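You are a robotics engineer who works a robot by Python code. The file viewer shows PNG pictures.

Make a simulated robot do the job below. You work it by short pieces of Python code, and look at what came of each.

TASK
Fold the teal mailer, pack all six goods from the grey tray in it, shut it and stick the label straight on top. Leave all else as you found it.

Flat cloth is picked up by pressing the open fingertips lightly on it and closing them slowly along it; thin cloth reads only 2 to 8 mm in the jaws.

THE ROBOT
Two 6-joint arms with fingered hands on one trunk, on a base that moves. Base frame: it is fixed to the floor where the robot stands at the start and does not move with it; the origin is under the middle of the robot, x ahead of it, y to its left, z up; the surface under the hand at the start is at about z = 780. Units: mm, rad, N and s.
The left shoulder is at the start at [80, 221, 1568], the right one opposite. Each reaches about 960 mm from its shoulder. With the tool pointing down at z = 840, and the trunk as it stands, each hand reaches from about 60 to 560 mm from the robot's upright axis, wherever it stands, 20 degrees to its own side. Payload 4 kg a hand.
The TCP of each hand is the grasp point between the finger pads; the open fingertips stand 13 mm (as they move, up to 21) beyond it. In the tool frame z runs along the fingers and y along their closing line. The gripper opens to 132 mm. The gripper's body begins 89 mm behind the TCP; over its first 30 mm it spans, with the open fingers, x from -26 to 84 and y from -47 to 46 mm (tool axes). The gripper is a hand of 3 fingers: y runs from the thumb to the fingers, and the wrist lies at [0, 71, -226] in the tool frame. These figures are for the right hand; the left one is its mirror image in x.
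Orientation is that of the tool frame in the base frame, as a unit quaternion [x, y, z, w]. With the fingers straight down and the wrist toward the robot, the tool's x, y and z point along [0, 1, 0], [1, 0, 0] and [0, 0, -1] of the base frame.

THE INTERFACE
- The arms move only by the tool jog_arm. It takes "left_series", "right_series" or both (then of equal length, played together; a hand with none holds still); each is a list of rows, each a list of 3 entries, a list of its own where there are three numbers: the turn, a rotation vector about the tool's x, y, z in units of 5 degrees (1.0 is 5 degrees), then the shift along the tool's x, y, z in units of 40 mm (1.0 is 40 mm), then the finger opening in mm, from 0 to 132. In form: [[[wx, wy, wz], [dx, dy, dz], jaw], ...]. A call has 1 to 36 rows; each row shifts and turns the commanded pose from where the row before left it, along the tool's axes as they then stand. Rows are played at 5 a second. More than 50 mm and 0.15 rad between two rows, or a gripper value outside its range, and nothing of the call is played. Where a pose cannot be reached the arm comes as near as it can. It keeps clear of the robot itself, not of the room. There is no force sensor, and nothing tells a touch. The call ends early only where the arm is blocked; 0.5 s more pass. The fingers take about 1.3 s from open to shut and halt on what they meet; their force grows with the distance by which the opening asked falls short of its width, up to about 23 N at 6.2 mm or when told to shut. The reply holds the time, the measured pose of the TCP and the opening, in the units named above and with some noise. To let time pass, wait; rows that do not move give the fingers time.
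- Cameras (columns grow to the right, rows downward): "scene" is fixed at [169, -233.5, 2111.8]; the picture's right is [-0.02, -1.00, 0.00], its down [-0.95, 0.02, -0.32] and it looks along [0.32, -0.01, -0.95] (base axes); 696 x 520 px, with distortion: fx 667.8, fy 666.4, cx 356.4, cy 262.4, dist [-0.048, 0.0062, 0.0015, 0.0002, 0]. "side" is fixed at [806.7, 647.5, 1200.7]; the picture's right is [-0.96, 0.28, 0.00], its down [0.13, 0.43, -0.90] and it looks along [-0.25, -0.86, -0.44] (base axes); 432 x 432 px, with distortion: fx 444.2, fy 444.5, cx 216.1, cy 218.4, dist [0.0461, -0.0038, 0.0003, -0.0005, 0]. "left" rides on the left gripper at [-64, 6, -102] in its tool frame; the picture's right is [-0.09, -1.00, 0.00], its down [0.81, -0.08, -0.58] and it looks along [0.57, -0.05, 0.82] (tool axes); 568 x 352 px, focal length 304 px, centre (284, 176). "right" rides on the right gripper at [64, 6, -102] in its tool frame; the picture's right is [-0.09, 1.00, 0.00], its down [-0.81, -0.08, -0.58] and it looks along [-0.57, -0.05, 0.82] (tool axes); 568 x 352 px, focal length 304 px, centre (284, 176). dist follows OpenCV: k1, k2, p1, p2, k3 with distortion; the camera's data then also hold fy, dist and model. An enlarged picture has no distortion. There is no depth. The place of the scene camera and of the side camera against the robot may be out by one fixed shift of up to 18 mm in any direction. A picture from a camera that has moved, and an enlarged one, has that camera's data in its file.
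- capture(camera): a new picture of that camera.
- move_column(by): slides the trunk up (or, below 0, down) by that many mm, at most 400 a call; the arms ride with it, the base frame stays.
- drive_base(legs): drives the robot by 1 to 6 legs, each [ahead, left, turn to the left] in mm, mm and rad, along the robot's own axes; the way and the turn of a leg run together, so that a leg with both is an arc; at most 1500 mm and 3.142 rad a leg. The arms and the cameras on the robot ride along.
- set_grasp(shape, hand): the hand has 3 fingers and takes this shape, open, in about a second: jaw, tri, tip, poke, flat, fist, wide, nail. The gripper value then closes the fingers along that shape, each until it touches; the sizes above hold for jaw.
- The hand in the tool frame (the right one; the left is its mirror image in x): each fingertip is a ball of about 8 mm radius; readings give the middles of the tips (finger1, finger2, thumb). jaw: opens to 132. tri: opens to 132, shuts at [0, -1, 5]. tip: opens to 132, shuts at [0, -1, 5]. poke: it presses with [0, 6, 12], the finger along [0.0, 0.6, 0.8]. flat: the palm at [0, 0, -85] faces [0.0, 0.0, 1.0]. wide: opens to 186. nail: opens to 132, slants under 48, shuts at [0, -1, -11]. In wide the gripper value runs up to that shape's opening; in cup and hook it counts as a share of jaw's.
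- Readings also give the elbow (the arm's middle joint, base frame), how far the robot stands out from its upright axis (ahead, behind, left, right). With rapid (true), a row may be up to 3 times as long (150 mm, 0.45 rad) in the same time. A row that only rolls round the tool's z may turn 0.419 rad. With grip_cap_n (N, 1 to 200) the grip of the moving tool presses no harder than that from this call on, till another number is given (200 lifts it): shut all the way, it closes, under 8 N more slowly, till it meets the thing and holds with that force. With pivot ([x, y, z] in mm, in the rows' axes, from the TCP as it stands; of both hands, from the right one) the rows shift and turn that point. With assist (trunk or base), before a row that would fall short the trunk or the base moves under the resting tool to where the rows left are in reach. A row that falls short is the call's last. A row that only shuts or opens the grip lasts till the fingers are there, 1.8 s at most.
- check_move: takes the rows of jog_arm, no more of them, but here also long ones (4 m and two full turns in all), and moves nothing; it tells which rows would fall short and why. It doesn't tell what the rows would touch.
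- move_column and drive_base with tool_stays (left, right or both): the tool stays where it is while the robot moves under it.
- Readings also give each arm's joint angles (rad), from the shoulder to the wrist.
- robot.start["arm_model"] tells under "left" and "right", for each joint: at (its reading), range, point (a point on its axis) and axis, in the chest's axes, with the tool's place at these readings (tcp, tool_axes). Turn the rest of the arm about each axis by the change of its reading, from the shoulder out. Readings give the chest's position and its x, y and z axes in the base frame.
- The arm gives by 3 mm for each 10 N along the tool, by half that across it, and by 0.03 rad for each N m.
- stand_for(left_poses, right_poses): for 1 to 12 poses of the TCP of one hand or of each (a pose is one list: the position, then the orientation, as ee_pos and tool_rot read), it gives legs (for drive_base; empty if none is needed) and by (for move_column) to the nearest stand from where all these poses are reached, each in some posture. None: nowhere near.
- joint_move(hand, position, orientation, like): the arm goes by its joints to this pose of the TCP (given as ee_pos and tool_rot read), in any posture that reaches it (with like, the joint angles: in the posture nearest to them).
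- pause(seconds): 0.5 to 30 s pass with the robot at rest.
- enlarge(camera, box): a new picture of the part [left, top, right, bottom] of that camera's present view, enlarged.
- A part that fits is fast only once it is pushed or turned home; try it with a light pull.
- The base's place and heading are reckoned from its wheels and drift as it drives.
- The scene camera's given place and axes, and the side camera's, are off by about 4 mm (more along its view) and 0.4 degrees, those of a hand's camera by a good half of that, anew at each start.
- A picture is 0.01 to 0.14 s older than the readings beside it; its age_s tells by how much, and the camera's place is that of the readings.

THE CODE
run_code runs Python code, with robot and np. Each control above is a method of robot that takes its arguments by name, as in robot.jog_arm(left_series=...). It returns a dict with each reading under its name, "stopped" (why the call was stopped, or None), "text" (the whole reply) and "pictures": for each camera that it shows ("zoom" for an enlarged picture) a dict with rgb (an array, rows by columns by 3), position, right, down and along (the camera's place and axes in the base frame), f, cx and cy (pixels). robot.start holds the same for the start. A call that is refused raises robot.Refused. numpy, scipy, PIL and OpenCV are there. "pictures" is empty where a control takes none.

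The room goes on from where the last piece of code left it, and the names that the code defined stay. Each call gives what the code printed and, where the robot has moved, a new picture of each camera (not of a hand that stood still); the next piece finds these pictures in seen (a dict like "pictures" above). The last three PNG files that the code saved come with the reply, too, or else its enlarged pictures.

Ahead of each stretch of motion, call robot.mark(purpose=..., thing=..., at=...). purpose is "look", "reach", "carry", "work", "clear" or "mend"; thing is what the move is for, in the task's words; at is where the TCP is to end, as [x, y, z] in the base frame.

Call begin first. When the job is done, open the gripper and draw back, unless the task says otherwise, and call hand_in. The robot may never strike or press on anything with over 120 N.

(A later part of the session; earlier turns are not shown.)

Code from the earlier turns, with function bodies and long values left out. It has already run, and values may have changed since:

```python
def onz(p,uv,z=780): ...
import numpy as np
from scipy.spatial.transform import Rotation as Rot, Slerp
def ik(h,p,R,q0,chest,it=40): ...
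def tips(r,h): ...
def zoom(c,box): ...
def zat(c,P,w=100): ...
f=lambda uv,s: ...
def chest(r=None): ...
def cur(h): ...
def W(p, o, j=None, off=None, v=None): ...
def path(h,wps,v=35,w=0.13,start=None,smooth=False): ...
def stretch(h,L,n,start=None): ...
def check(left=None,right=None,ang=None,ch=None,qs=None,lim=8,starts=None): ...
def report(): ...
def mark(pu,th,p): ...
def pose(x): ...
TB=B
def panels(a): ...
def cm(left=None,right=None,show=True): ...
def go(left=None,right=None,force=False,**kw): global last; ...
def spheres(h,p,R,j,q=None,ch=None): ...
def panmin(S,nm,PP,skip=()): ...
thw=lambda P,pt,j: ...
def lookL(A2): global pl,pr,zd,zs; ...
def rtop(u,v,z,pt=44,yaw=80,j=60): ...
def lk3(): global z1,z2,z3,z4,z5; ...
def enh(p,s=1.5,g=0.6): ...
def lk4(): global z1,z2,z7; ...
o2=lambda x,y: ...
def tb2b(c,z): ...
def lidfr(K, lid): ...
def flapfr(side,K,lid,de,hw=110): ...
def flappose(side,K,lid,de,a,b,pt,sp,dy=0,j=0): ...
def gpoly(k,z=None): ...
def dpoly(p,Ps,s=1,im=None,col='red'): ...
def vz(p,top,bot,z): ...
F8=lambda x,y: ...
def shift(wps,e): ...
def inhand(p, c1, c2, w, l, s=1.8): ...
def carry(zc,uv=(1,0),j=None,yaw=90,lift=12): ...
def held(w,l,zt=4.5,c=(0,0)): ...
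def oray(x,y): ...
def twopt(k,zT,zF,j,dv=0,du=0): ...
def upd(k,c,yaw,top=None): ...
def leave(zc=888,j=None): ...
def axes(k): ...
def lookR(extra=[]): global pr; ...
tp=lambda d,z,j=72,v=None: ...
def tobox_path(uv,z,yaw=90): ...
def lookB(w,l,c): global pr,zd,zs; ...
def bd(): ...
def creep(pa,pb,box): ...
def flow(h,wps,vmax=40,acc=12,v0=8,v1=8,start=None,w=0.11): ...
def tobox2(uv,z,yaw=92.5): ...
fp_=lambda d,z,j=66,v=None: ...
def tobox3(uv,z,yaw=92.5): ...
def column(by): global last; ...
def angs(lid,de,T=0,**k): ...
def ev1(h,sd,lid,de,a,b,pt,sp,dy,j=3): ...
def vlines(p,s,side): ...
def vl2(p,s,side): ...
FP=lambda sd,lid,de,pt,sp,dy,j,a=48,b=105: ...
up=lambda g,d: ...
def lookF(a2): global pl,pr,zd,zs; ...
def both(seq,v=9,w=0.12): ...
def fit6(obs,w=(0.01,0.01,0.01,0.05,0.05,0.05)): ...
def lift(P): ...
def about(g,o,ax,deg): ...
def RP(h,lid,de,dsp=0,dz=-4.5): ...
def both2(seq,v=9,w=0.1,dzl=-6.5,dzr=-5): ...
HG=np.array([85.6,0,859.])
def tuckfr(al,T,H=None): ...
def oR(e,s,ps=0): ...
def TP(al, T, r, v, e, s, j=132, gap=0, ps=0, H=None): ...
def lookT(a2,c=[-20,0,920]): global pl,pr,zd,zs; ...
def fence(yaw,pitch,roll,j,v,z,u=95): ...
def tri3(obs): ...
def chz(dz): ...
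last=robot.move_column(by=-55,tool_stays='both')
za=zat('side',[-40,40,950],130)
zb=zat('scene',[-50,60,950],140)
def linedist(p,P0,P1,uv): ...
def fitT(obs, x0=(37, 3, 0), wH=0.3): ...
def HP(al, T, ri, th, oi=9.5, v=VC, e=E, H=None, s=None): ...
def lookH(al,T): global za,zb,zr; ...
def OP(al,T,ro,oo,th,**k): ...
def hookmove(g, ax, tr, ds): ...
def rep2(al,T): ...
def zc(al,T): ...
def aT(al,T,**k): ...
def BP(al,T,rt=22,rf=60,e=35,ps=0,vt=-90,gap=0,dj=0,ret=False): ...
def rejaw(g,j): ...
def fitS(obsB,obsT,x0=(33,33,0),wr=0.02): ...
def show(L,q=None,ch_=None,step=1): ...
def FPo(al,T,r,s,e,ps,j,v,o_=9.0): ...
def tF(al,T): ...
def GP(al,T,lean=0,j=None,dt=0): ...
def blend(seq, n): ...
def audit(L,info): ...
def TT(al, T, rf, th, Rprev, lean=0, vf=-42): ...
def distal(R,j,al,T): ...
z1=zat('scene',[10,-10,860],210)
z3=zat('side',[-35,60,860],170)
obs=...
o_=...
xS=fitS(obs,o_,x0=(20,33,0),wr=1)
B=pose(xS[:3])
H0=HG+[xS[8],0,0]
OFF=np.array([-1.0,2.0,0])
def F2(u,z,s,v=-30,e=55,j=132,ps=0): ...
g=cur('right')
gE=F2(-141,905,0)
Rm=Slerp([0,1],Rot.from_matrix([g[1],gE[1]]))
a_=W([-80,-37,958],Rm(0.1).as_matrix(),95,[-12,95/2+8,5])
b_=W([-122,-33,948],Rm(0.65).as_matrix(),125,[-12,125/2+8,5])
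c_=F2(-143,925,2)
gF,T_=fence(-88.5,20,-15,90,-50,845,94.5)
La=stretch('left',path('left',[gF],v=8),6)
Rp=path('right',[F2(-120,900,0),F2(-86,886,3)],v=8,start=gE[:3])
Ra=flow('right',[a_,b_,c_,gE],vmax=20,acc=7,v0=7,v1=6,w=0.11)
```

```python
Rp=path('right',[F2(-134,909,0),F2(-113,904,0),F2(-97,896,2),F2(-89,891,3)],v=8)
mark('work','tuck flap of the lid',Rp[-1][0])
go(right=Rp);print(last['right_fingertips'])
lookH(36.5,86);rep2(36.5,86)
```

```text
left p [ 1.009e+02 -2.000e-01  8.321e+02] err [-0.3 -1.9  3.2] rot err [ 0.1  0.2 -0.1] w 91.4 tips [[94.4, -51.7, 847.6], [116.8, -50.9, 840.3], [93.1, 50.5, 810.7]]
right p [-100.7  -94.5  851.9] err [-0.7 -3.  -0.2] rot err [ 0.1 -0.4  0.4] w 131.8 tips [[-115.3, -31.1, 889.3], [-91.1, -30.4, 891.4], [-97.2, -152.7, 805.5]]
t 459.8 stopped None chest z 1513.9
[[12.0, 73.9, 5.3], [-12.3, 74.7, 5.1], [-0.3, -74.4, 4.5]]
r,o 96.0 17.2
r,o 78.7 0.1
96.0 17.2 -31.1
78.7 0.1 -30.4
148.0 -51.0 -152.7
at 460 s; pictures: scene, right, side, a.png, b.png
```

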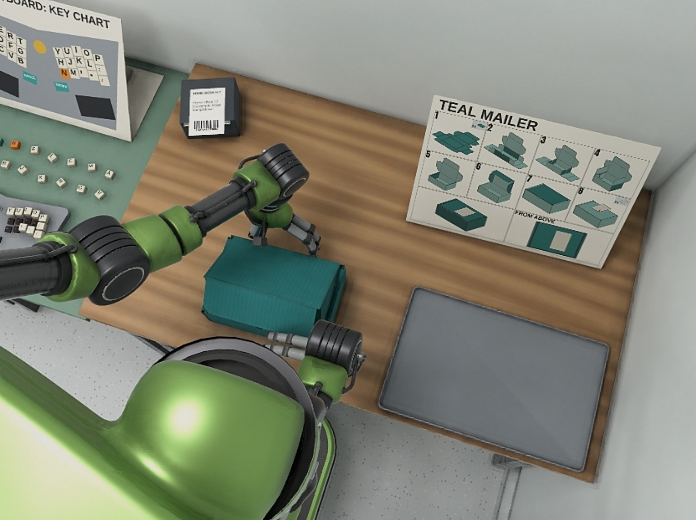

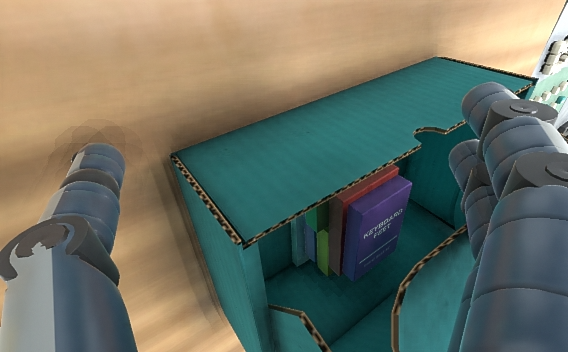

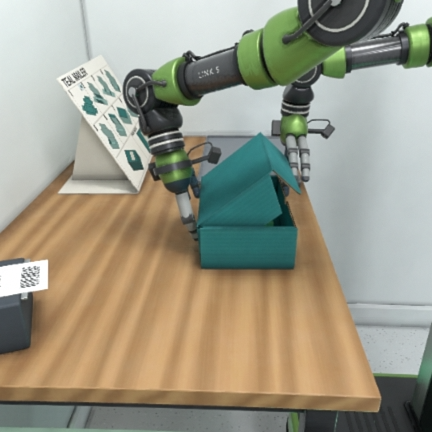

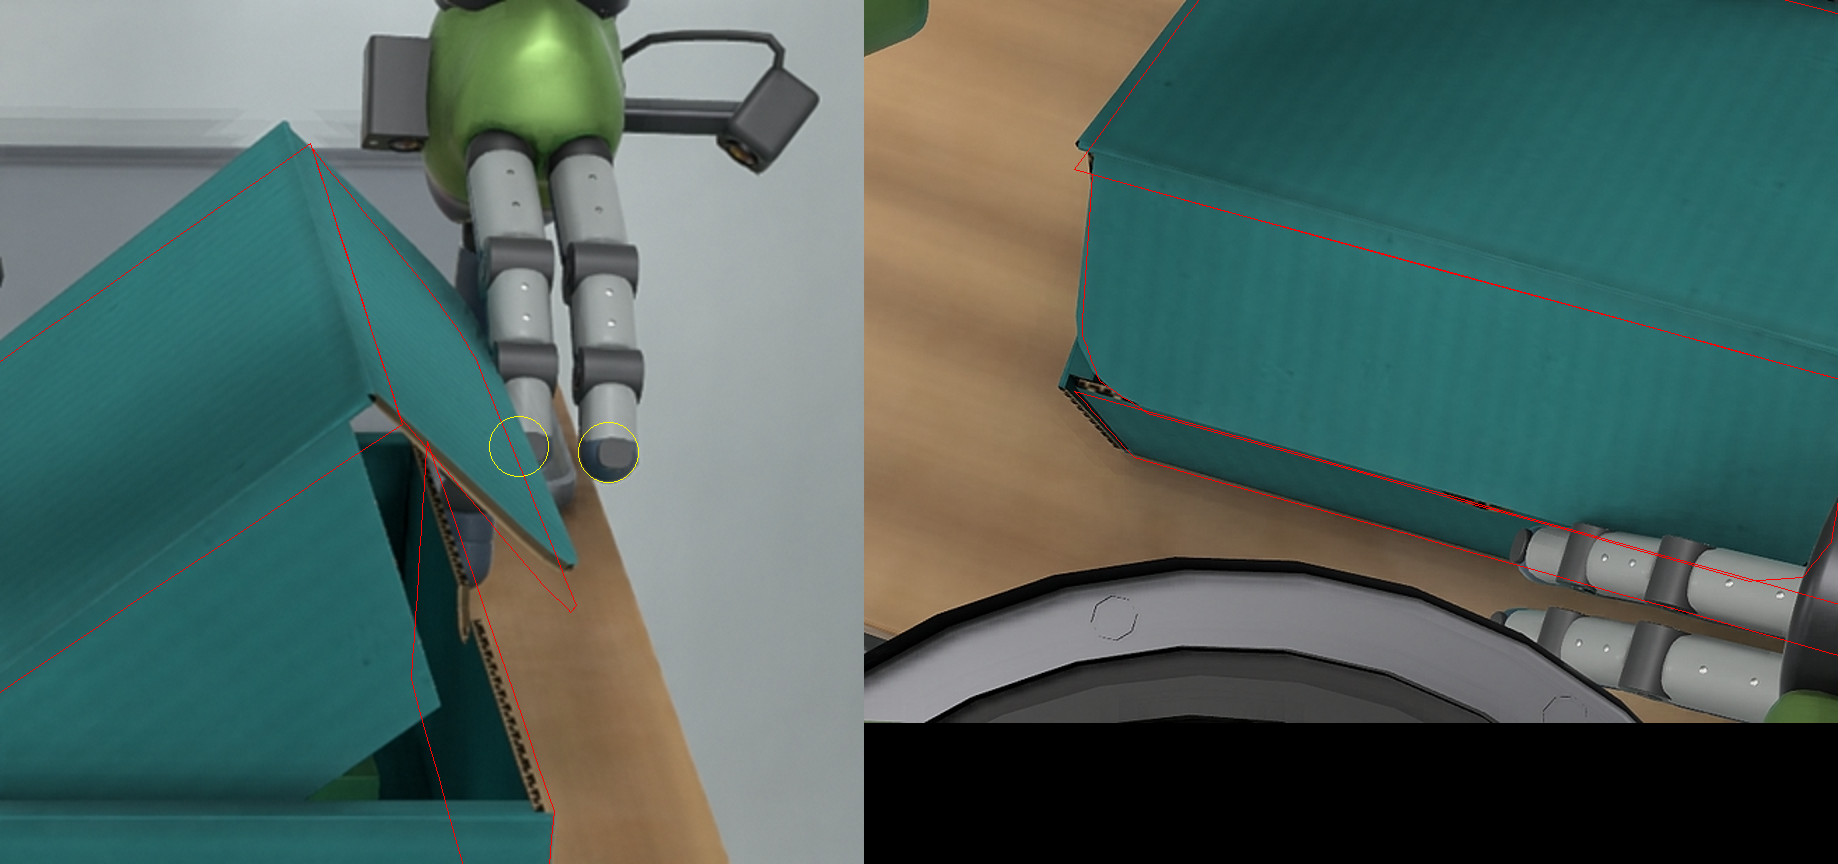

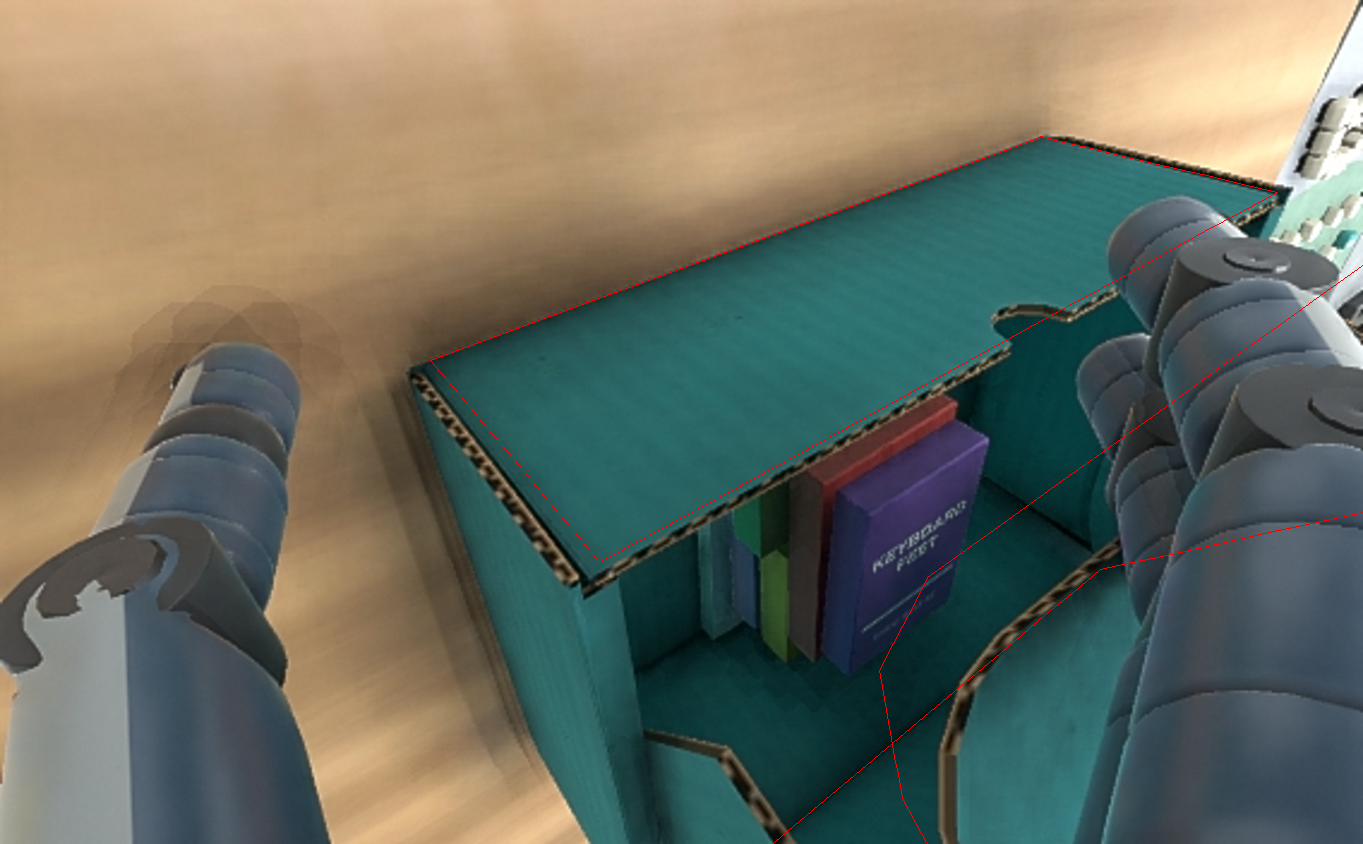

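```python
def F2T(al,T,r,s,gap=0,dH=0,v=-30):
    C,td,o=tuckfr(al,T,H0+[dH,0,0]);P=C+r*td+(9+gap)*o;return F2(P[0],P[2],s,v)
R_a=path('right',[F2(-76,885,3)],v=7)
R_b=flow('right',[F2(-92,897,3),F2(-106,915,4),F2(-108,934,6),F2T(40,67,54,8,gap=9),F2T(40,67,52,10,gap=3)],vmax=13,acc=4,v0=6,v1=5,start=R_a[-1])
for r_ in R_b:
    S,nm=spheres('right',*r_);print(S[nm.index('f2tip'),:3].round(0),panmin(S,nm,panels(aT(40,67))))
check(right=R_a+R_b,lim=10)
```

```text
[-82. -28. 888.] (np.float64(-6.389042180233586), 'f2p', 'T')
[-90. -28. 894.] (np.float64(-9.711699424363712), 'f2p', 'T')
[-100.  -28.  903.] (np.float64(-7.2295561303336395), 'f2m', 'T')
[-107.  -28.  914.] (np.float64(-0.7659653939315181), 'f2d', 'T')
[-108.  -28.  927.] (np.float64(0.6274900424770031), 'f2tip', 'T')
[-107.  -28.  939.] (np.float64(6.364850562902877), 'f2tip', 'T')
[-97. -28. 949.] (np.float64(9.831633638559722), 'f2tip', 'T')
[-90. -28. 949.] (np.float64(7.555455376904749), 'f2tip', 'T')
[-87. -28. 946.] (np.float64(2.8549031713757174), 'f2tip', 'T')
rows 12 margins {'left': (np.float64(0.36), 'j6', 11), 'right': (np.float64(0.44), 'j4', 9)} max dq {'left': np.float64(0.04), 'right': np.float64(0.05)}
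   hands ((131.6), 'cam', 'f2tip', 11)
at 460 s; pictures: none, as the robot has not moved
```

```python
R_b=flow('right',[F2(-93,897,3),F2(-111,914,4),F2(-116,936,6),F2(-106,952,9),F2T(40,64,53,10,gap=8)],vmax=14,acc=4,v0=6,v1=6,start=R_a[-1])
mark('work','tuck flap of the lid',R_b[-1][0])
go(right=R_a+R_b);print(last['right_fingertips'])
lookH(40,66);rep2(40,66)
```

```text
left p [9.940e+01 4.000e-01 8.308e+02] err [-1.9 -1.3  1.9] rot err [-0.2  0.1 -0.1] w 90.8 tips [[92.9, -51.0, 846.6], [115.4, -50.3, 839.4], [92.5, 48.8, 809.5]]
right p [-94.8 -93.  913.1] err [ 0.8 -1.5  0.3] rot err [ 0.2 -0.4  0.2] w 131.8 tips [[-113.6, -29.6, 948.6], [-90.8, -28.5, 953.4], [-85.9, -151.2, 867.4]]
t 463.0 stopped None chest z 1513.9
[[12.0, 73.9, 5.3], [-11.4, 75.1, 5.3], [-0.3, -74.4, 4.5]]
r,o 76.0 25.8
r,o 53.2 20.2
76.0 25.8 -29.6
53.2 20.2 -28.5
86.6 -59.3 -151.2
at 463 s; pictures: scene, right, side, a.png, b.png
```

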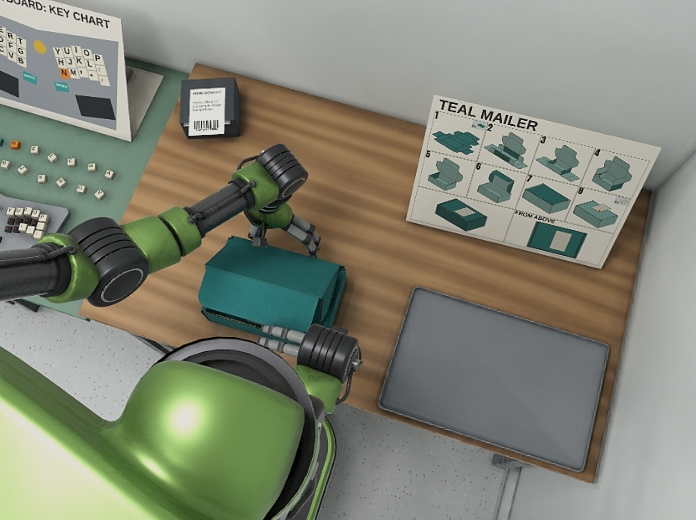

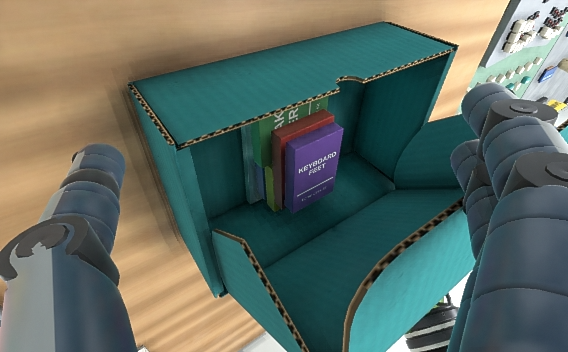

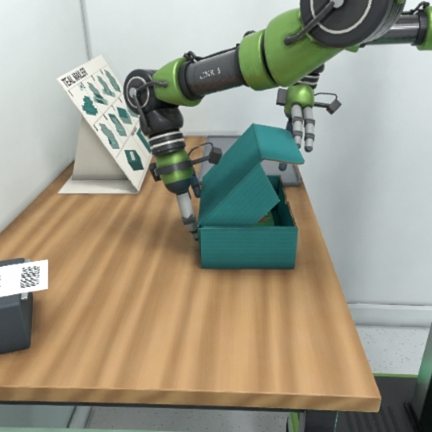

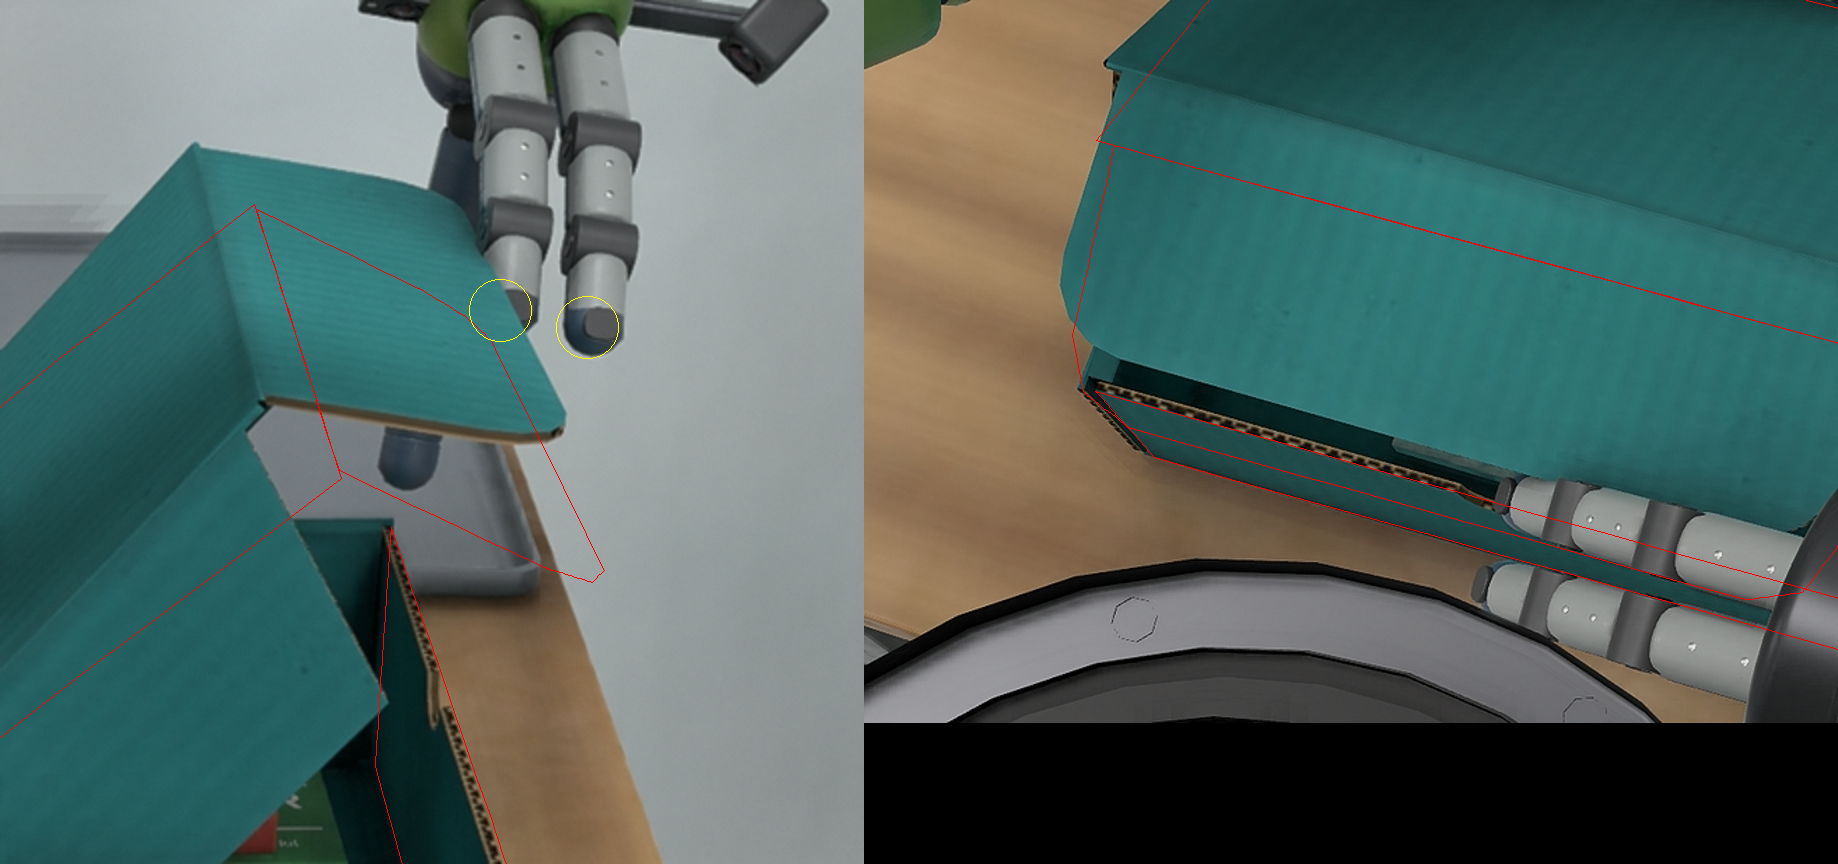

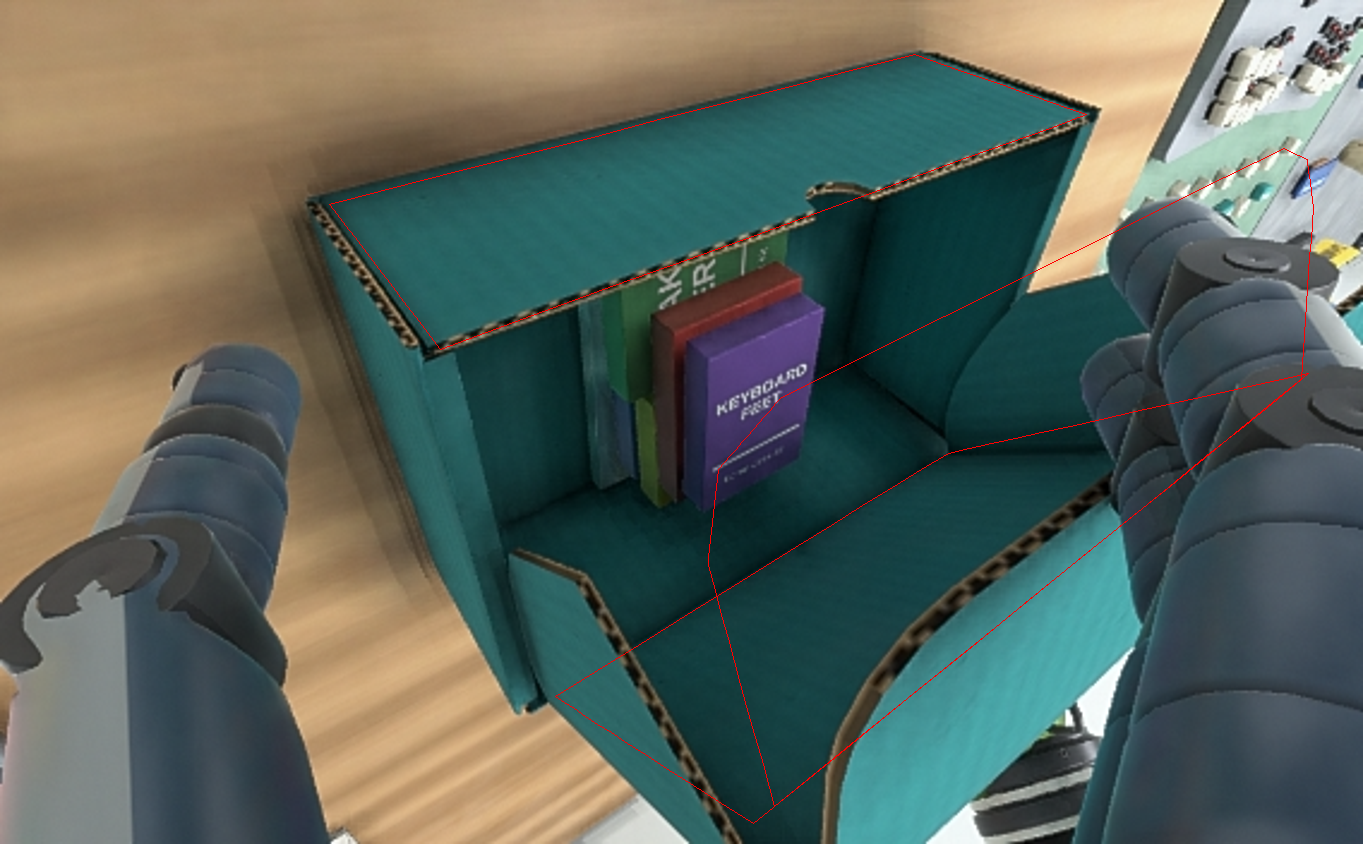

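```python
o_=[(za,f((265,402),2),0,0,110),(za,f((195,144),2),0,1,-110),(za,f((530,340),2),71,0),(za,f((566,420),2),71,0,85),
(zb,f((1106-864,63),1.4),0,0,110),(zb,f((1200-864,378),1.4),71,0),(zb,f((1500-864,468),1.4),71,0)]
xT=fitT(o_,x0=(49,58,0),wH=0.05);H0=HG+[xT[2],0,0];rep2(xT[0],xT[1]);C,td,o=tuckfr(xT[0],xT[1],H0);print(C+71*td)
```

```text
alpha,T,dH [48.6 58.2 -0.9] res [ 1.1  1.   0.9 -0.5 -0.6  0.8 -0.1 -0.5 -0.1 -0.4 -2.1 -0. ]
99.0 -10.4 -29.6
75.6 -9.4 -28.5
85.2 -95.1 -151.2
[-87.75219828   0.         963.47590727]
at 463 s; pictures: none, as the robot has not moved
```

```python
R_a=flow('right',[F2(-102,958,8),F2(-103,980,2),F2(-86,988,-2),F2T(48.6,58.2,53,-2,gap=2)],vmax=14,acc=4,v0=7,v1=6)
R_b=path('right',[F2T(47.5,70,52.5,2,dH=1.5),F2T(44,82,52,9,dH=2.5),F2T(39,93,51,18,dH=3),F2T(33.5,101,50,26,dH=3)],v=9,start=R_a[-1])
check(right=R_a+R_b,lim=10);print(len(R_a),len(R_b))
S,nm=spheres('right',*R_b[-1]);print(panmin(S,nm,panels(aT(33.5,101)),skip=[('f2tip','T'),('f2d','T')]))
mark('work','tuck flap of the lid, in behind the front wall',R_b[-1][0])
go(right=R_a+R_b);print(last['right_fingertips'])
lookH(33.5,101);rep2(33.5,101)
```

```text
rows 18 margins {'left': (np.float64(0.36), 'j6', 17), 'right': (np.float64(0.26), 'j6', 4)} max dq {'left': np.float64(0.05), 'right': np.float64(0.12)}
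   hands ((117.7), 'cam', 'f2tip', 10)
7 11
(np.float64(11.925256938948653), 'f2m', 'T')
left p [9.950e+01 6.000e-01 8.307e+02] err [-1.8 -1.1  1.8] rot err [-0.2  0.1 -0.1] w 90.9 tips [[92.1, -51.1, 846.5], [115.4, -50.1, 839.3], [92.6, 49.1, 809.4]]
right p [-63.  -92.9 863.1] err [ 0.9 -1.4  1. ] rot err [ 0.2 -0.5  0.6] w 131.8 tips [[-91.4, -29.7, 892.0], [-69.6, -29.5, 903.5], [-41.4, -150.9, 821.5]]
t 467.4 stopped None chest z 1513.9
[[12.0, 73.9, 5.3], [-12.6, 74.3, 4.9], [-0.3, -74.4, 4.5]]
r,o 66.5 23.2
r,o 47.5 7.5
66.5 23.2 -29.7
47.5 7.5 -29.5
112.5 -49.9 -150.9
at 467 s; pictures: scene, right, side, a.png, b.png
```

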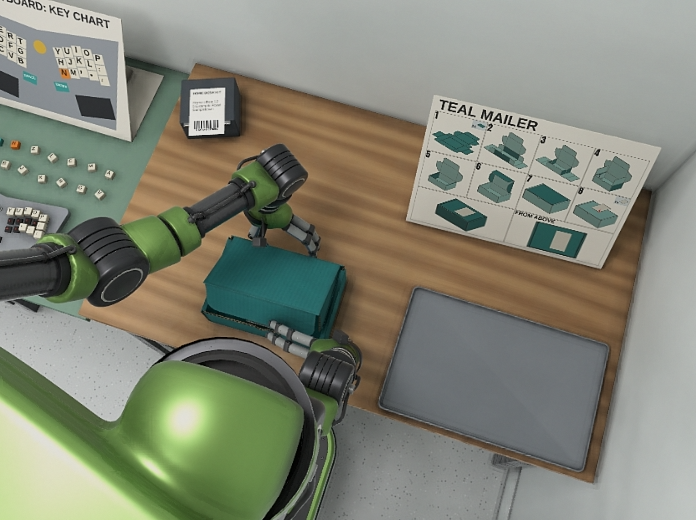

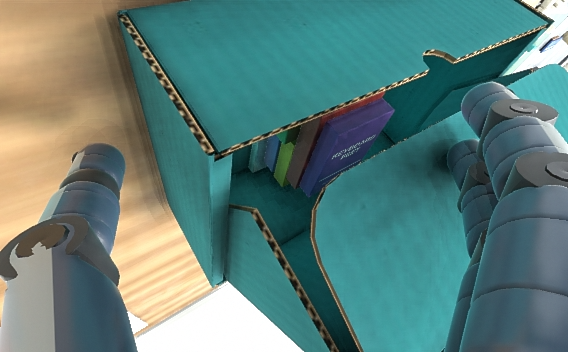

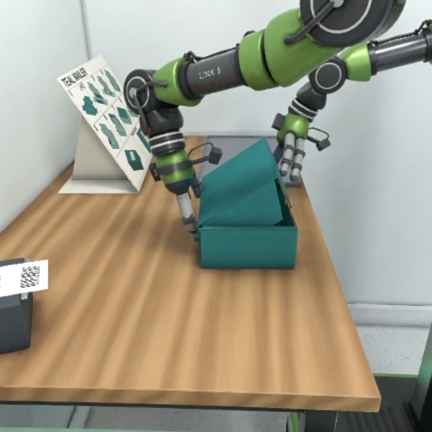

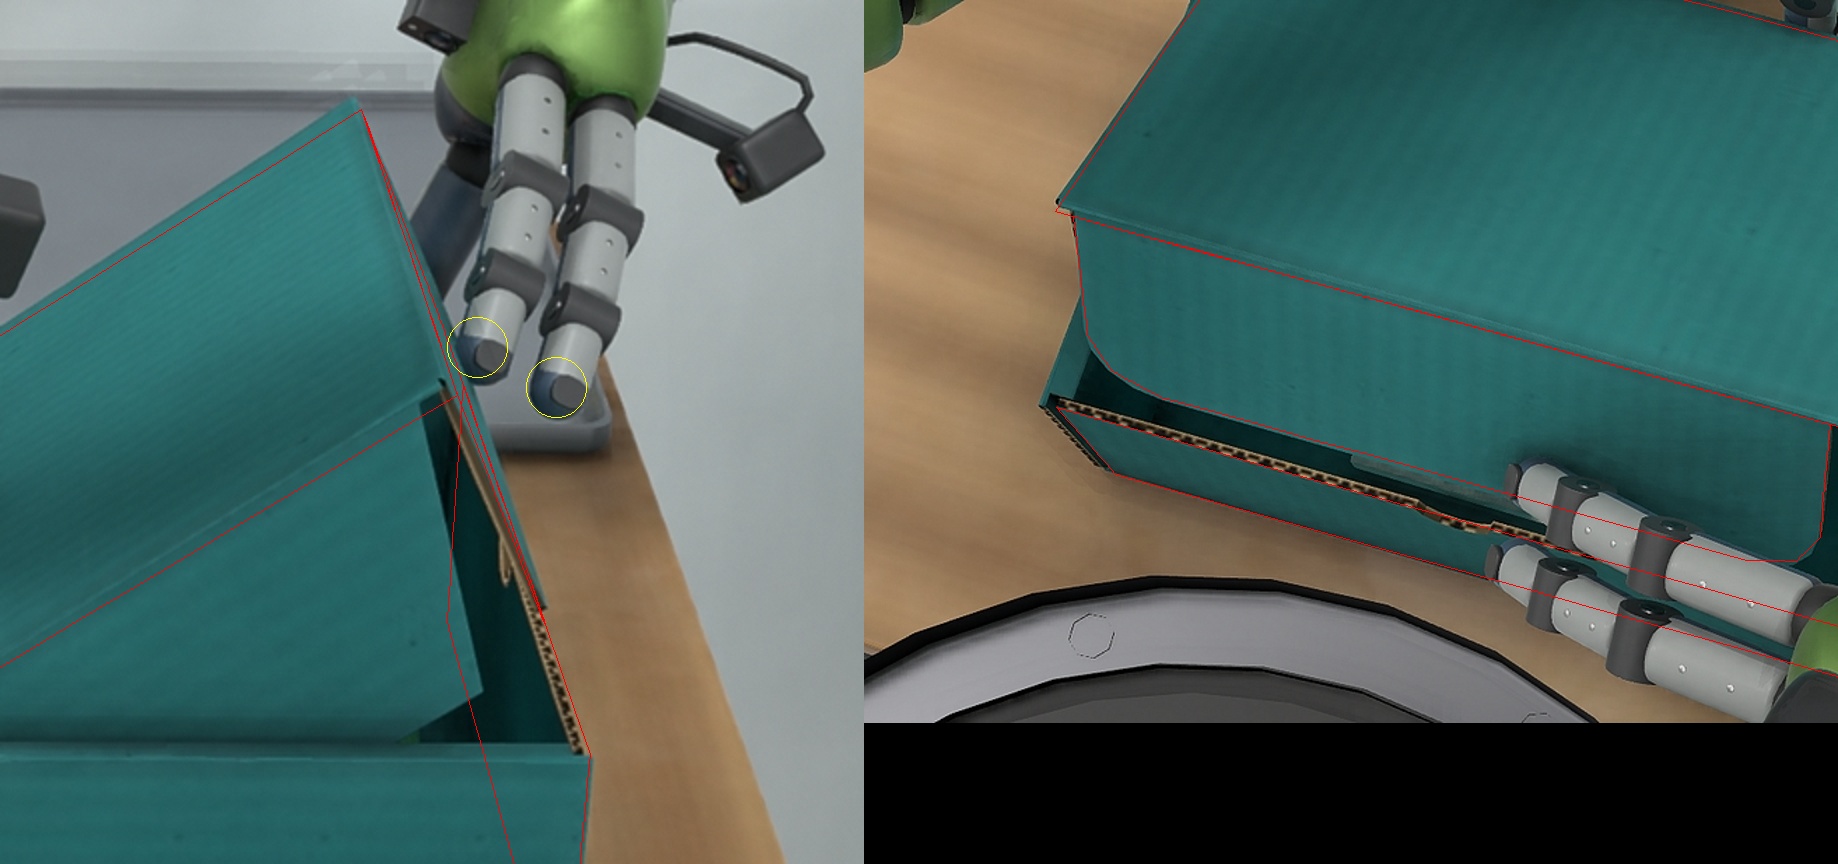

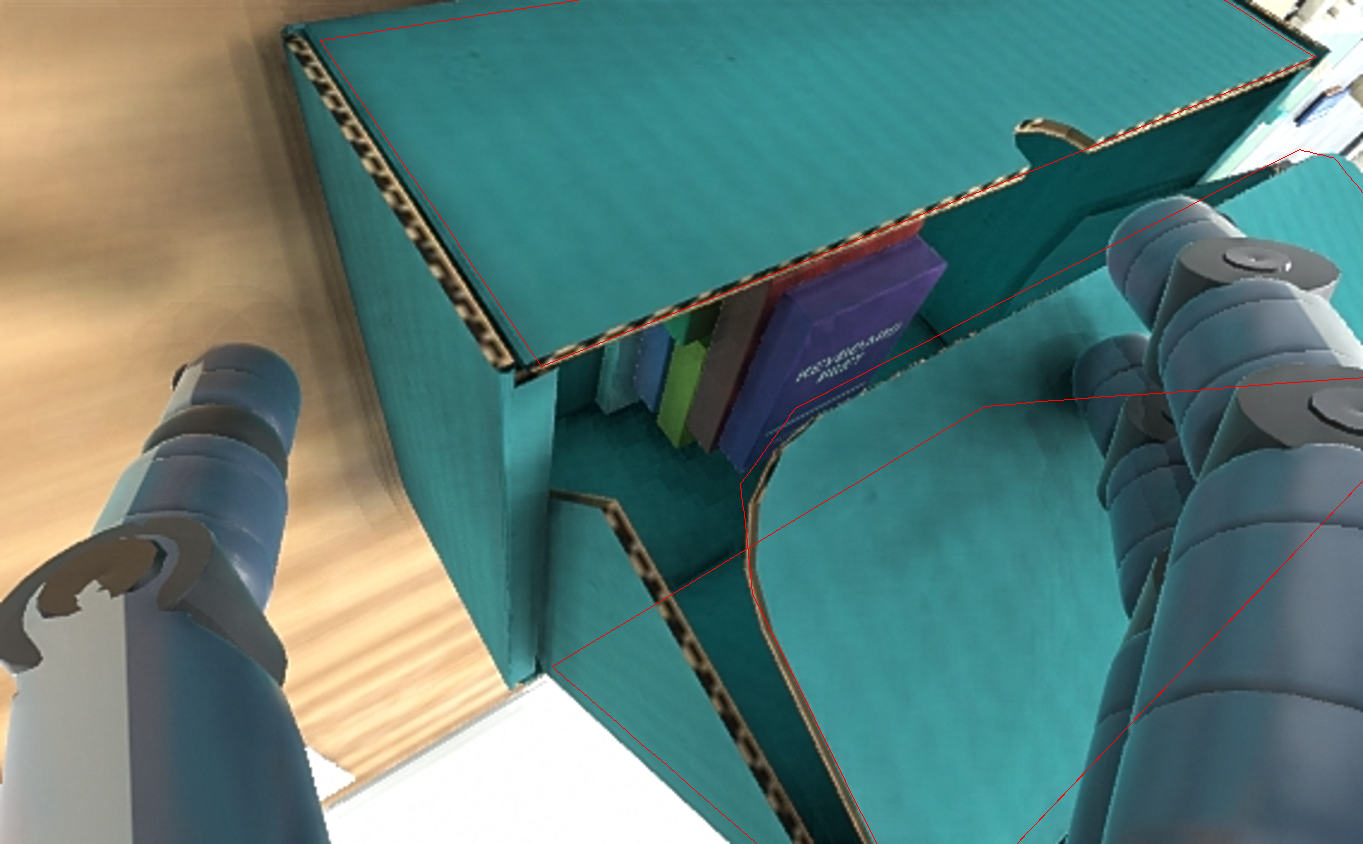

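```python
o_=[(za,f((442,382),2),0,0,110),(za,f((354,97),2),0,1,-110),(za,f((543,605),2),71,0,85),
(zb,f((1057-864,201),1.4),0,0,110),(zb,f((1200-864,409),1.4),71,0),(zb,f((1450-864,476),1.4),71,0),(zb,f((1780-864,560),1.4),71,0),(zr,f((900,372),2.4),71,0),(zr,f((1050,292),2.4),71,0)]
xT=fitT(o_,x0=(34,100,0),wH=0.05);Hx=HG+[xT[2],0,0];C,td,o=tuckfr(xT[0],xT[1],Hx);print('tip',C+71*td,[(((t_-C)@td).round(1),((t_-C)@o).round(1)) for t_ in B.inv(tips(last,'right'))])
for uv in((1100,411),(1400,495),(1530,538)):print('wall top',B.inv(onz(zb,f((uv[0]-864,uv[1]),1.4),859.5)).round(1))
for uv in((560,361),(900,222),(1280,73)):print('wall top R',B.inv(onz(zr,f(uv,2.4),859.5)).round(1))
for al in(30,28,27,26,24,22,20):
    C,td,o=tuckfr(al,xT[1],Hx);print(al,(C+71*td).round(1),(C+49*td+9*o).round(1))
```

```text
alpha,T,dH [34.3 99.3  0.4] res [ 0.9  1.3  0.4  1.2  0.2 -0.2  0.3 -0.2 -1.3 -0.7  1.4 -1.3 -1.2  0. ]
tip [-71.94150995   0.         882.06336465] [(np.float64(70.2), np.float64(21.8)), (np.float64(50.6), np.float64(7.0)), (np.float64(113.0), np.float64(-53.2))]
wall top [-77.2 105.3 859.5]
wall top [-77.3  16.4 859.5]
wall top [-79.1 -22.4 859.5]
wall top R [ -79.5 -114.9  859.5]
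wall top R [-80.3 -48.9 859.5]
wall top R [-79.4  96.2 859.5]
30 [-73.2   0.  870.1] [-73.9   0.  893.8]
28 [-73.5   0.  864.5] [-75.    0.  888.2]
27 [-73.6   0.  861.7] [-75.5   0.  885.4]
26 [-73.6   0.  858.9] [-75.9   0.  882.6]
24 [-73.5   0.  853.4] [-76.7   0.  876.9]
22 [-73.2   0.  847.8] [-77.2   0.  871.2]
20 [-72.7   0.  842.2] [-77.5   0.  865.5]
at 467 s; pictures: none, as the robot has not moved
```

```python
zg=zat('scene',[-70,0,830],60);enh(zg,1.6,0.5).save('a.png')
zr2=zoom('right',[220,80,420,210]);enh(zr2,2.2,0.5).save('b.png')
for uv in((1355,462),(1490,496)):print('guide front edge',B.inv(onz(zb,f((uv[0]-864,uv[1]),1.4),787)).round(1))
```

```text
guide front edge [-57.9  48.7 787. ]
guide front edge [-56.9   7.  787. ]
at 467 s; pictures: a.png, b.png
```

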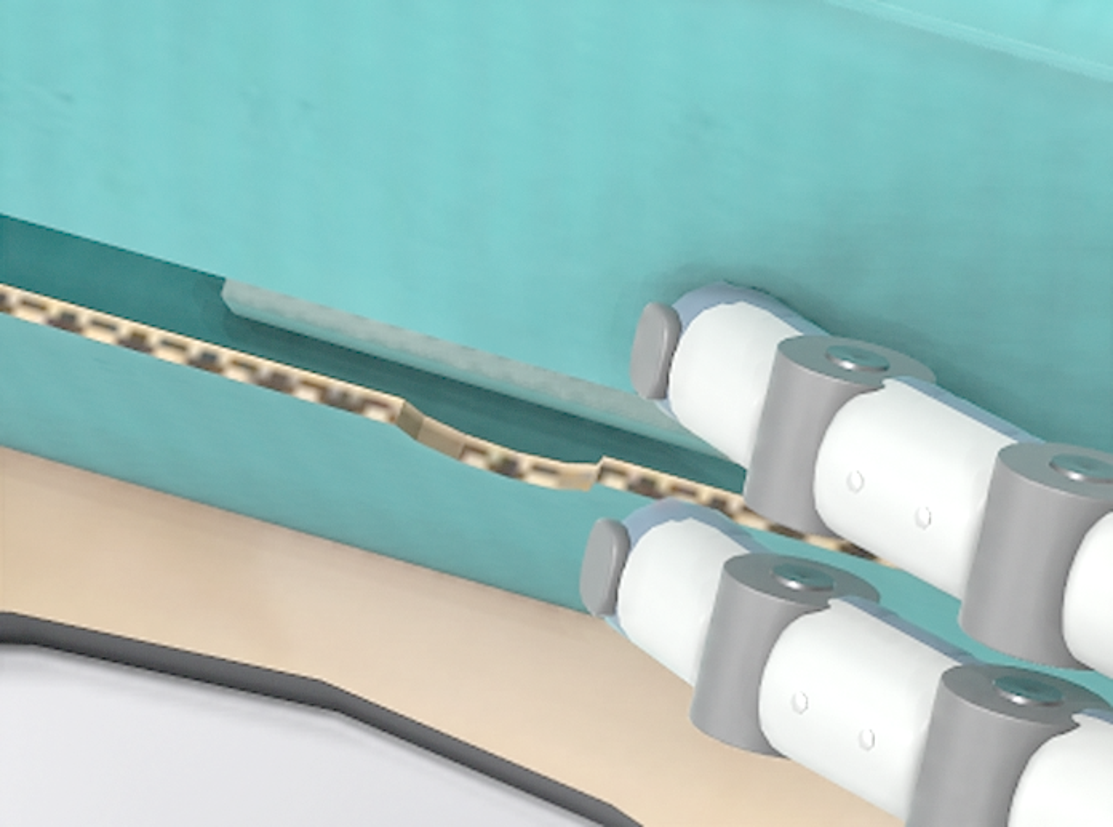

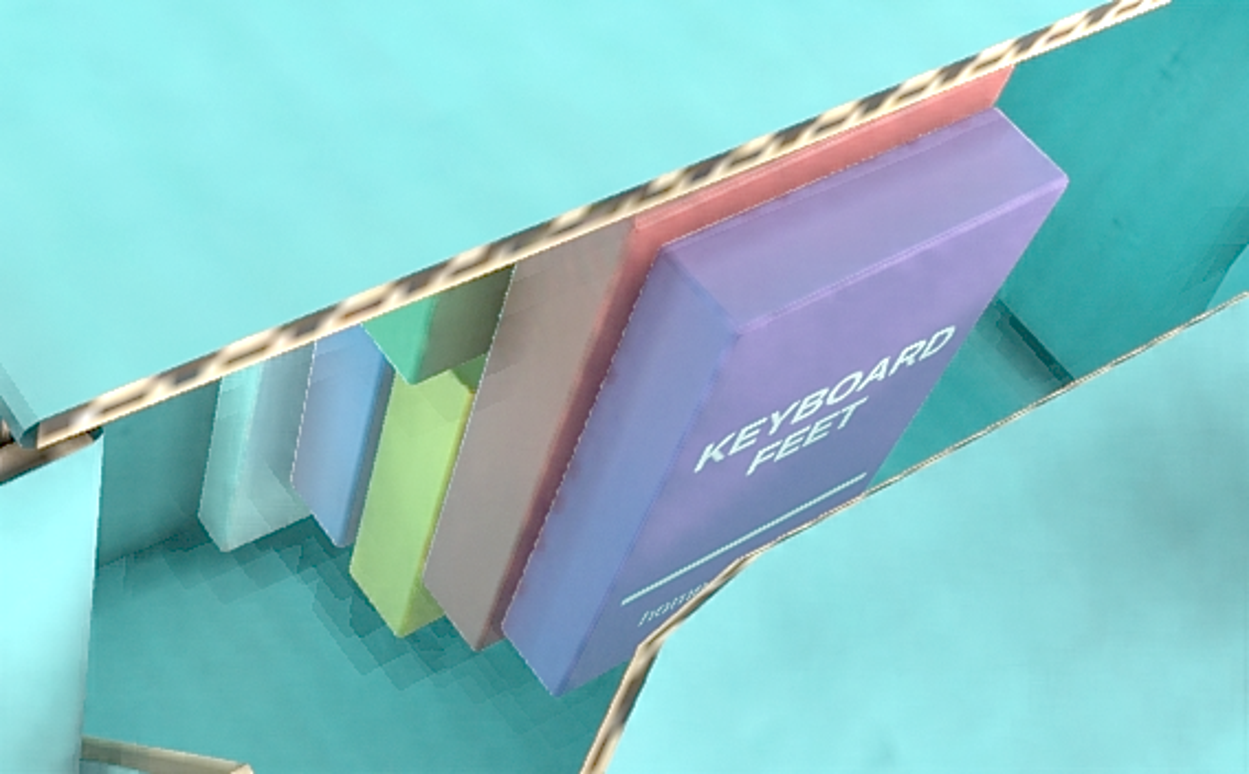

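```python
g=cur('right');Pc=g[0]+g[1]@[-12,74,5];Pa=B.inv(tips(last,'right'))[1]
def F2A(al,T,r,s,o_=7):
    C,td,o=tuckfr(al,T,Hx);P=C+r*td+o_*o+(Pc-Pa);P[1]=Pc[1];return W(P,oR(55,s),132,[-12,74,5])
Rk=path('right',[F2A(30,101.5,50.3,28),F2A(26,102,50,30),F2A(22.3,100.5,49.7,32)],v=6)
S,nm=spheres('right',*Rk[-1]);print(len(Rk),panmin(S,nm,panels(aT(22.3,100.5)),skip=[('f2tip','T'),('f2d','T')]),S[nm.index('f2tip')].round(1),S[nm.index('thtip')].round(1))
mark('work','tuck flap of the lid, in behind the front wall',Rk[-1][0])
go(right=Rk);print(last['right_fingertips'])
lookH(22.3,100)
```

```text
7 (np.float64(1.2933067822682531), 'f2tip', 'F') [-74.7 -28.  868.9   8. ] [ -39.8 -150.3  790.4    8.5]
left p [9.940e+01 7.000e-01 8.307e+02] err [-1.8 -1.   1.8] rot err [-0.2  0.1 -0.1] w 90.9 tips [[92.1, -51.0, 846.5], [115.4, -50.0, 839.3], [92.5, 49.2, 809.4]]
right p [-64.7 -93.2 831.8] err [-0.1 -1.7  1.8] rot err [ 0.2 -0.4  0.4] w 131.8 tips [[-95.7, -29.9, 857.7], [-75.2, -29.7, 871.4], [-39.2, -151.3, 792.6]]
t 469.3 stopped None chest z 1513.8
[[12.0, 73.9, 5.3], [-12.6, 74.3, 4.9], [-0.3, -74.4, 4.5]]
r,o 66.6 23.3
r,o 48.9 6.3
at 469 s; pictures: scene, right, side, a.png, b.png
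```

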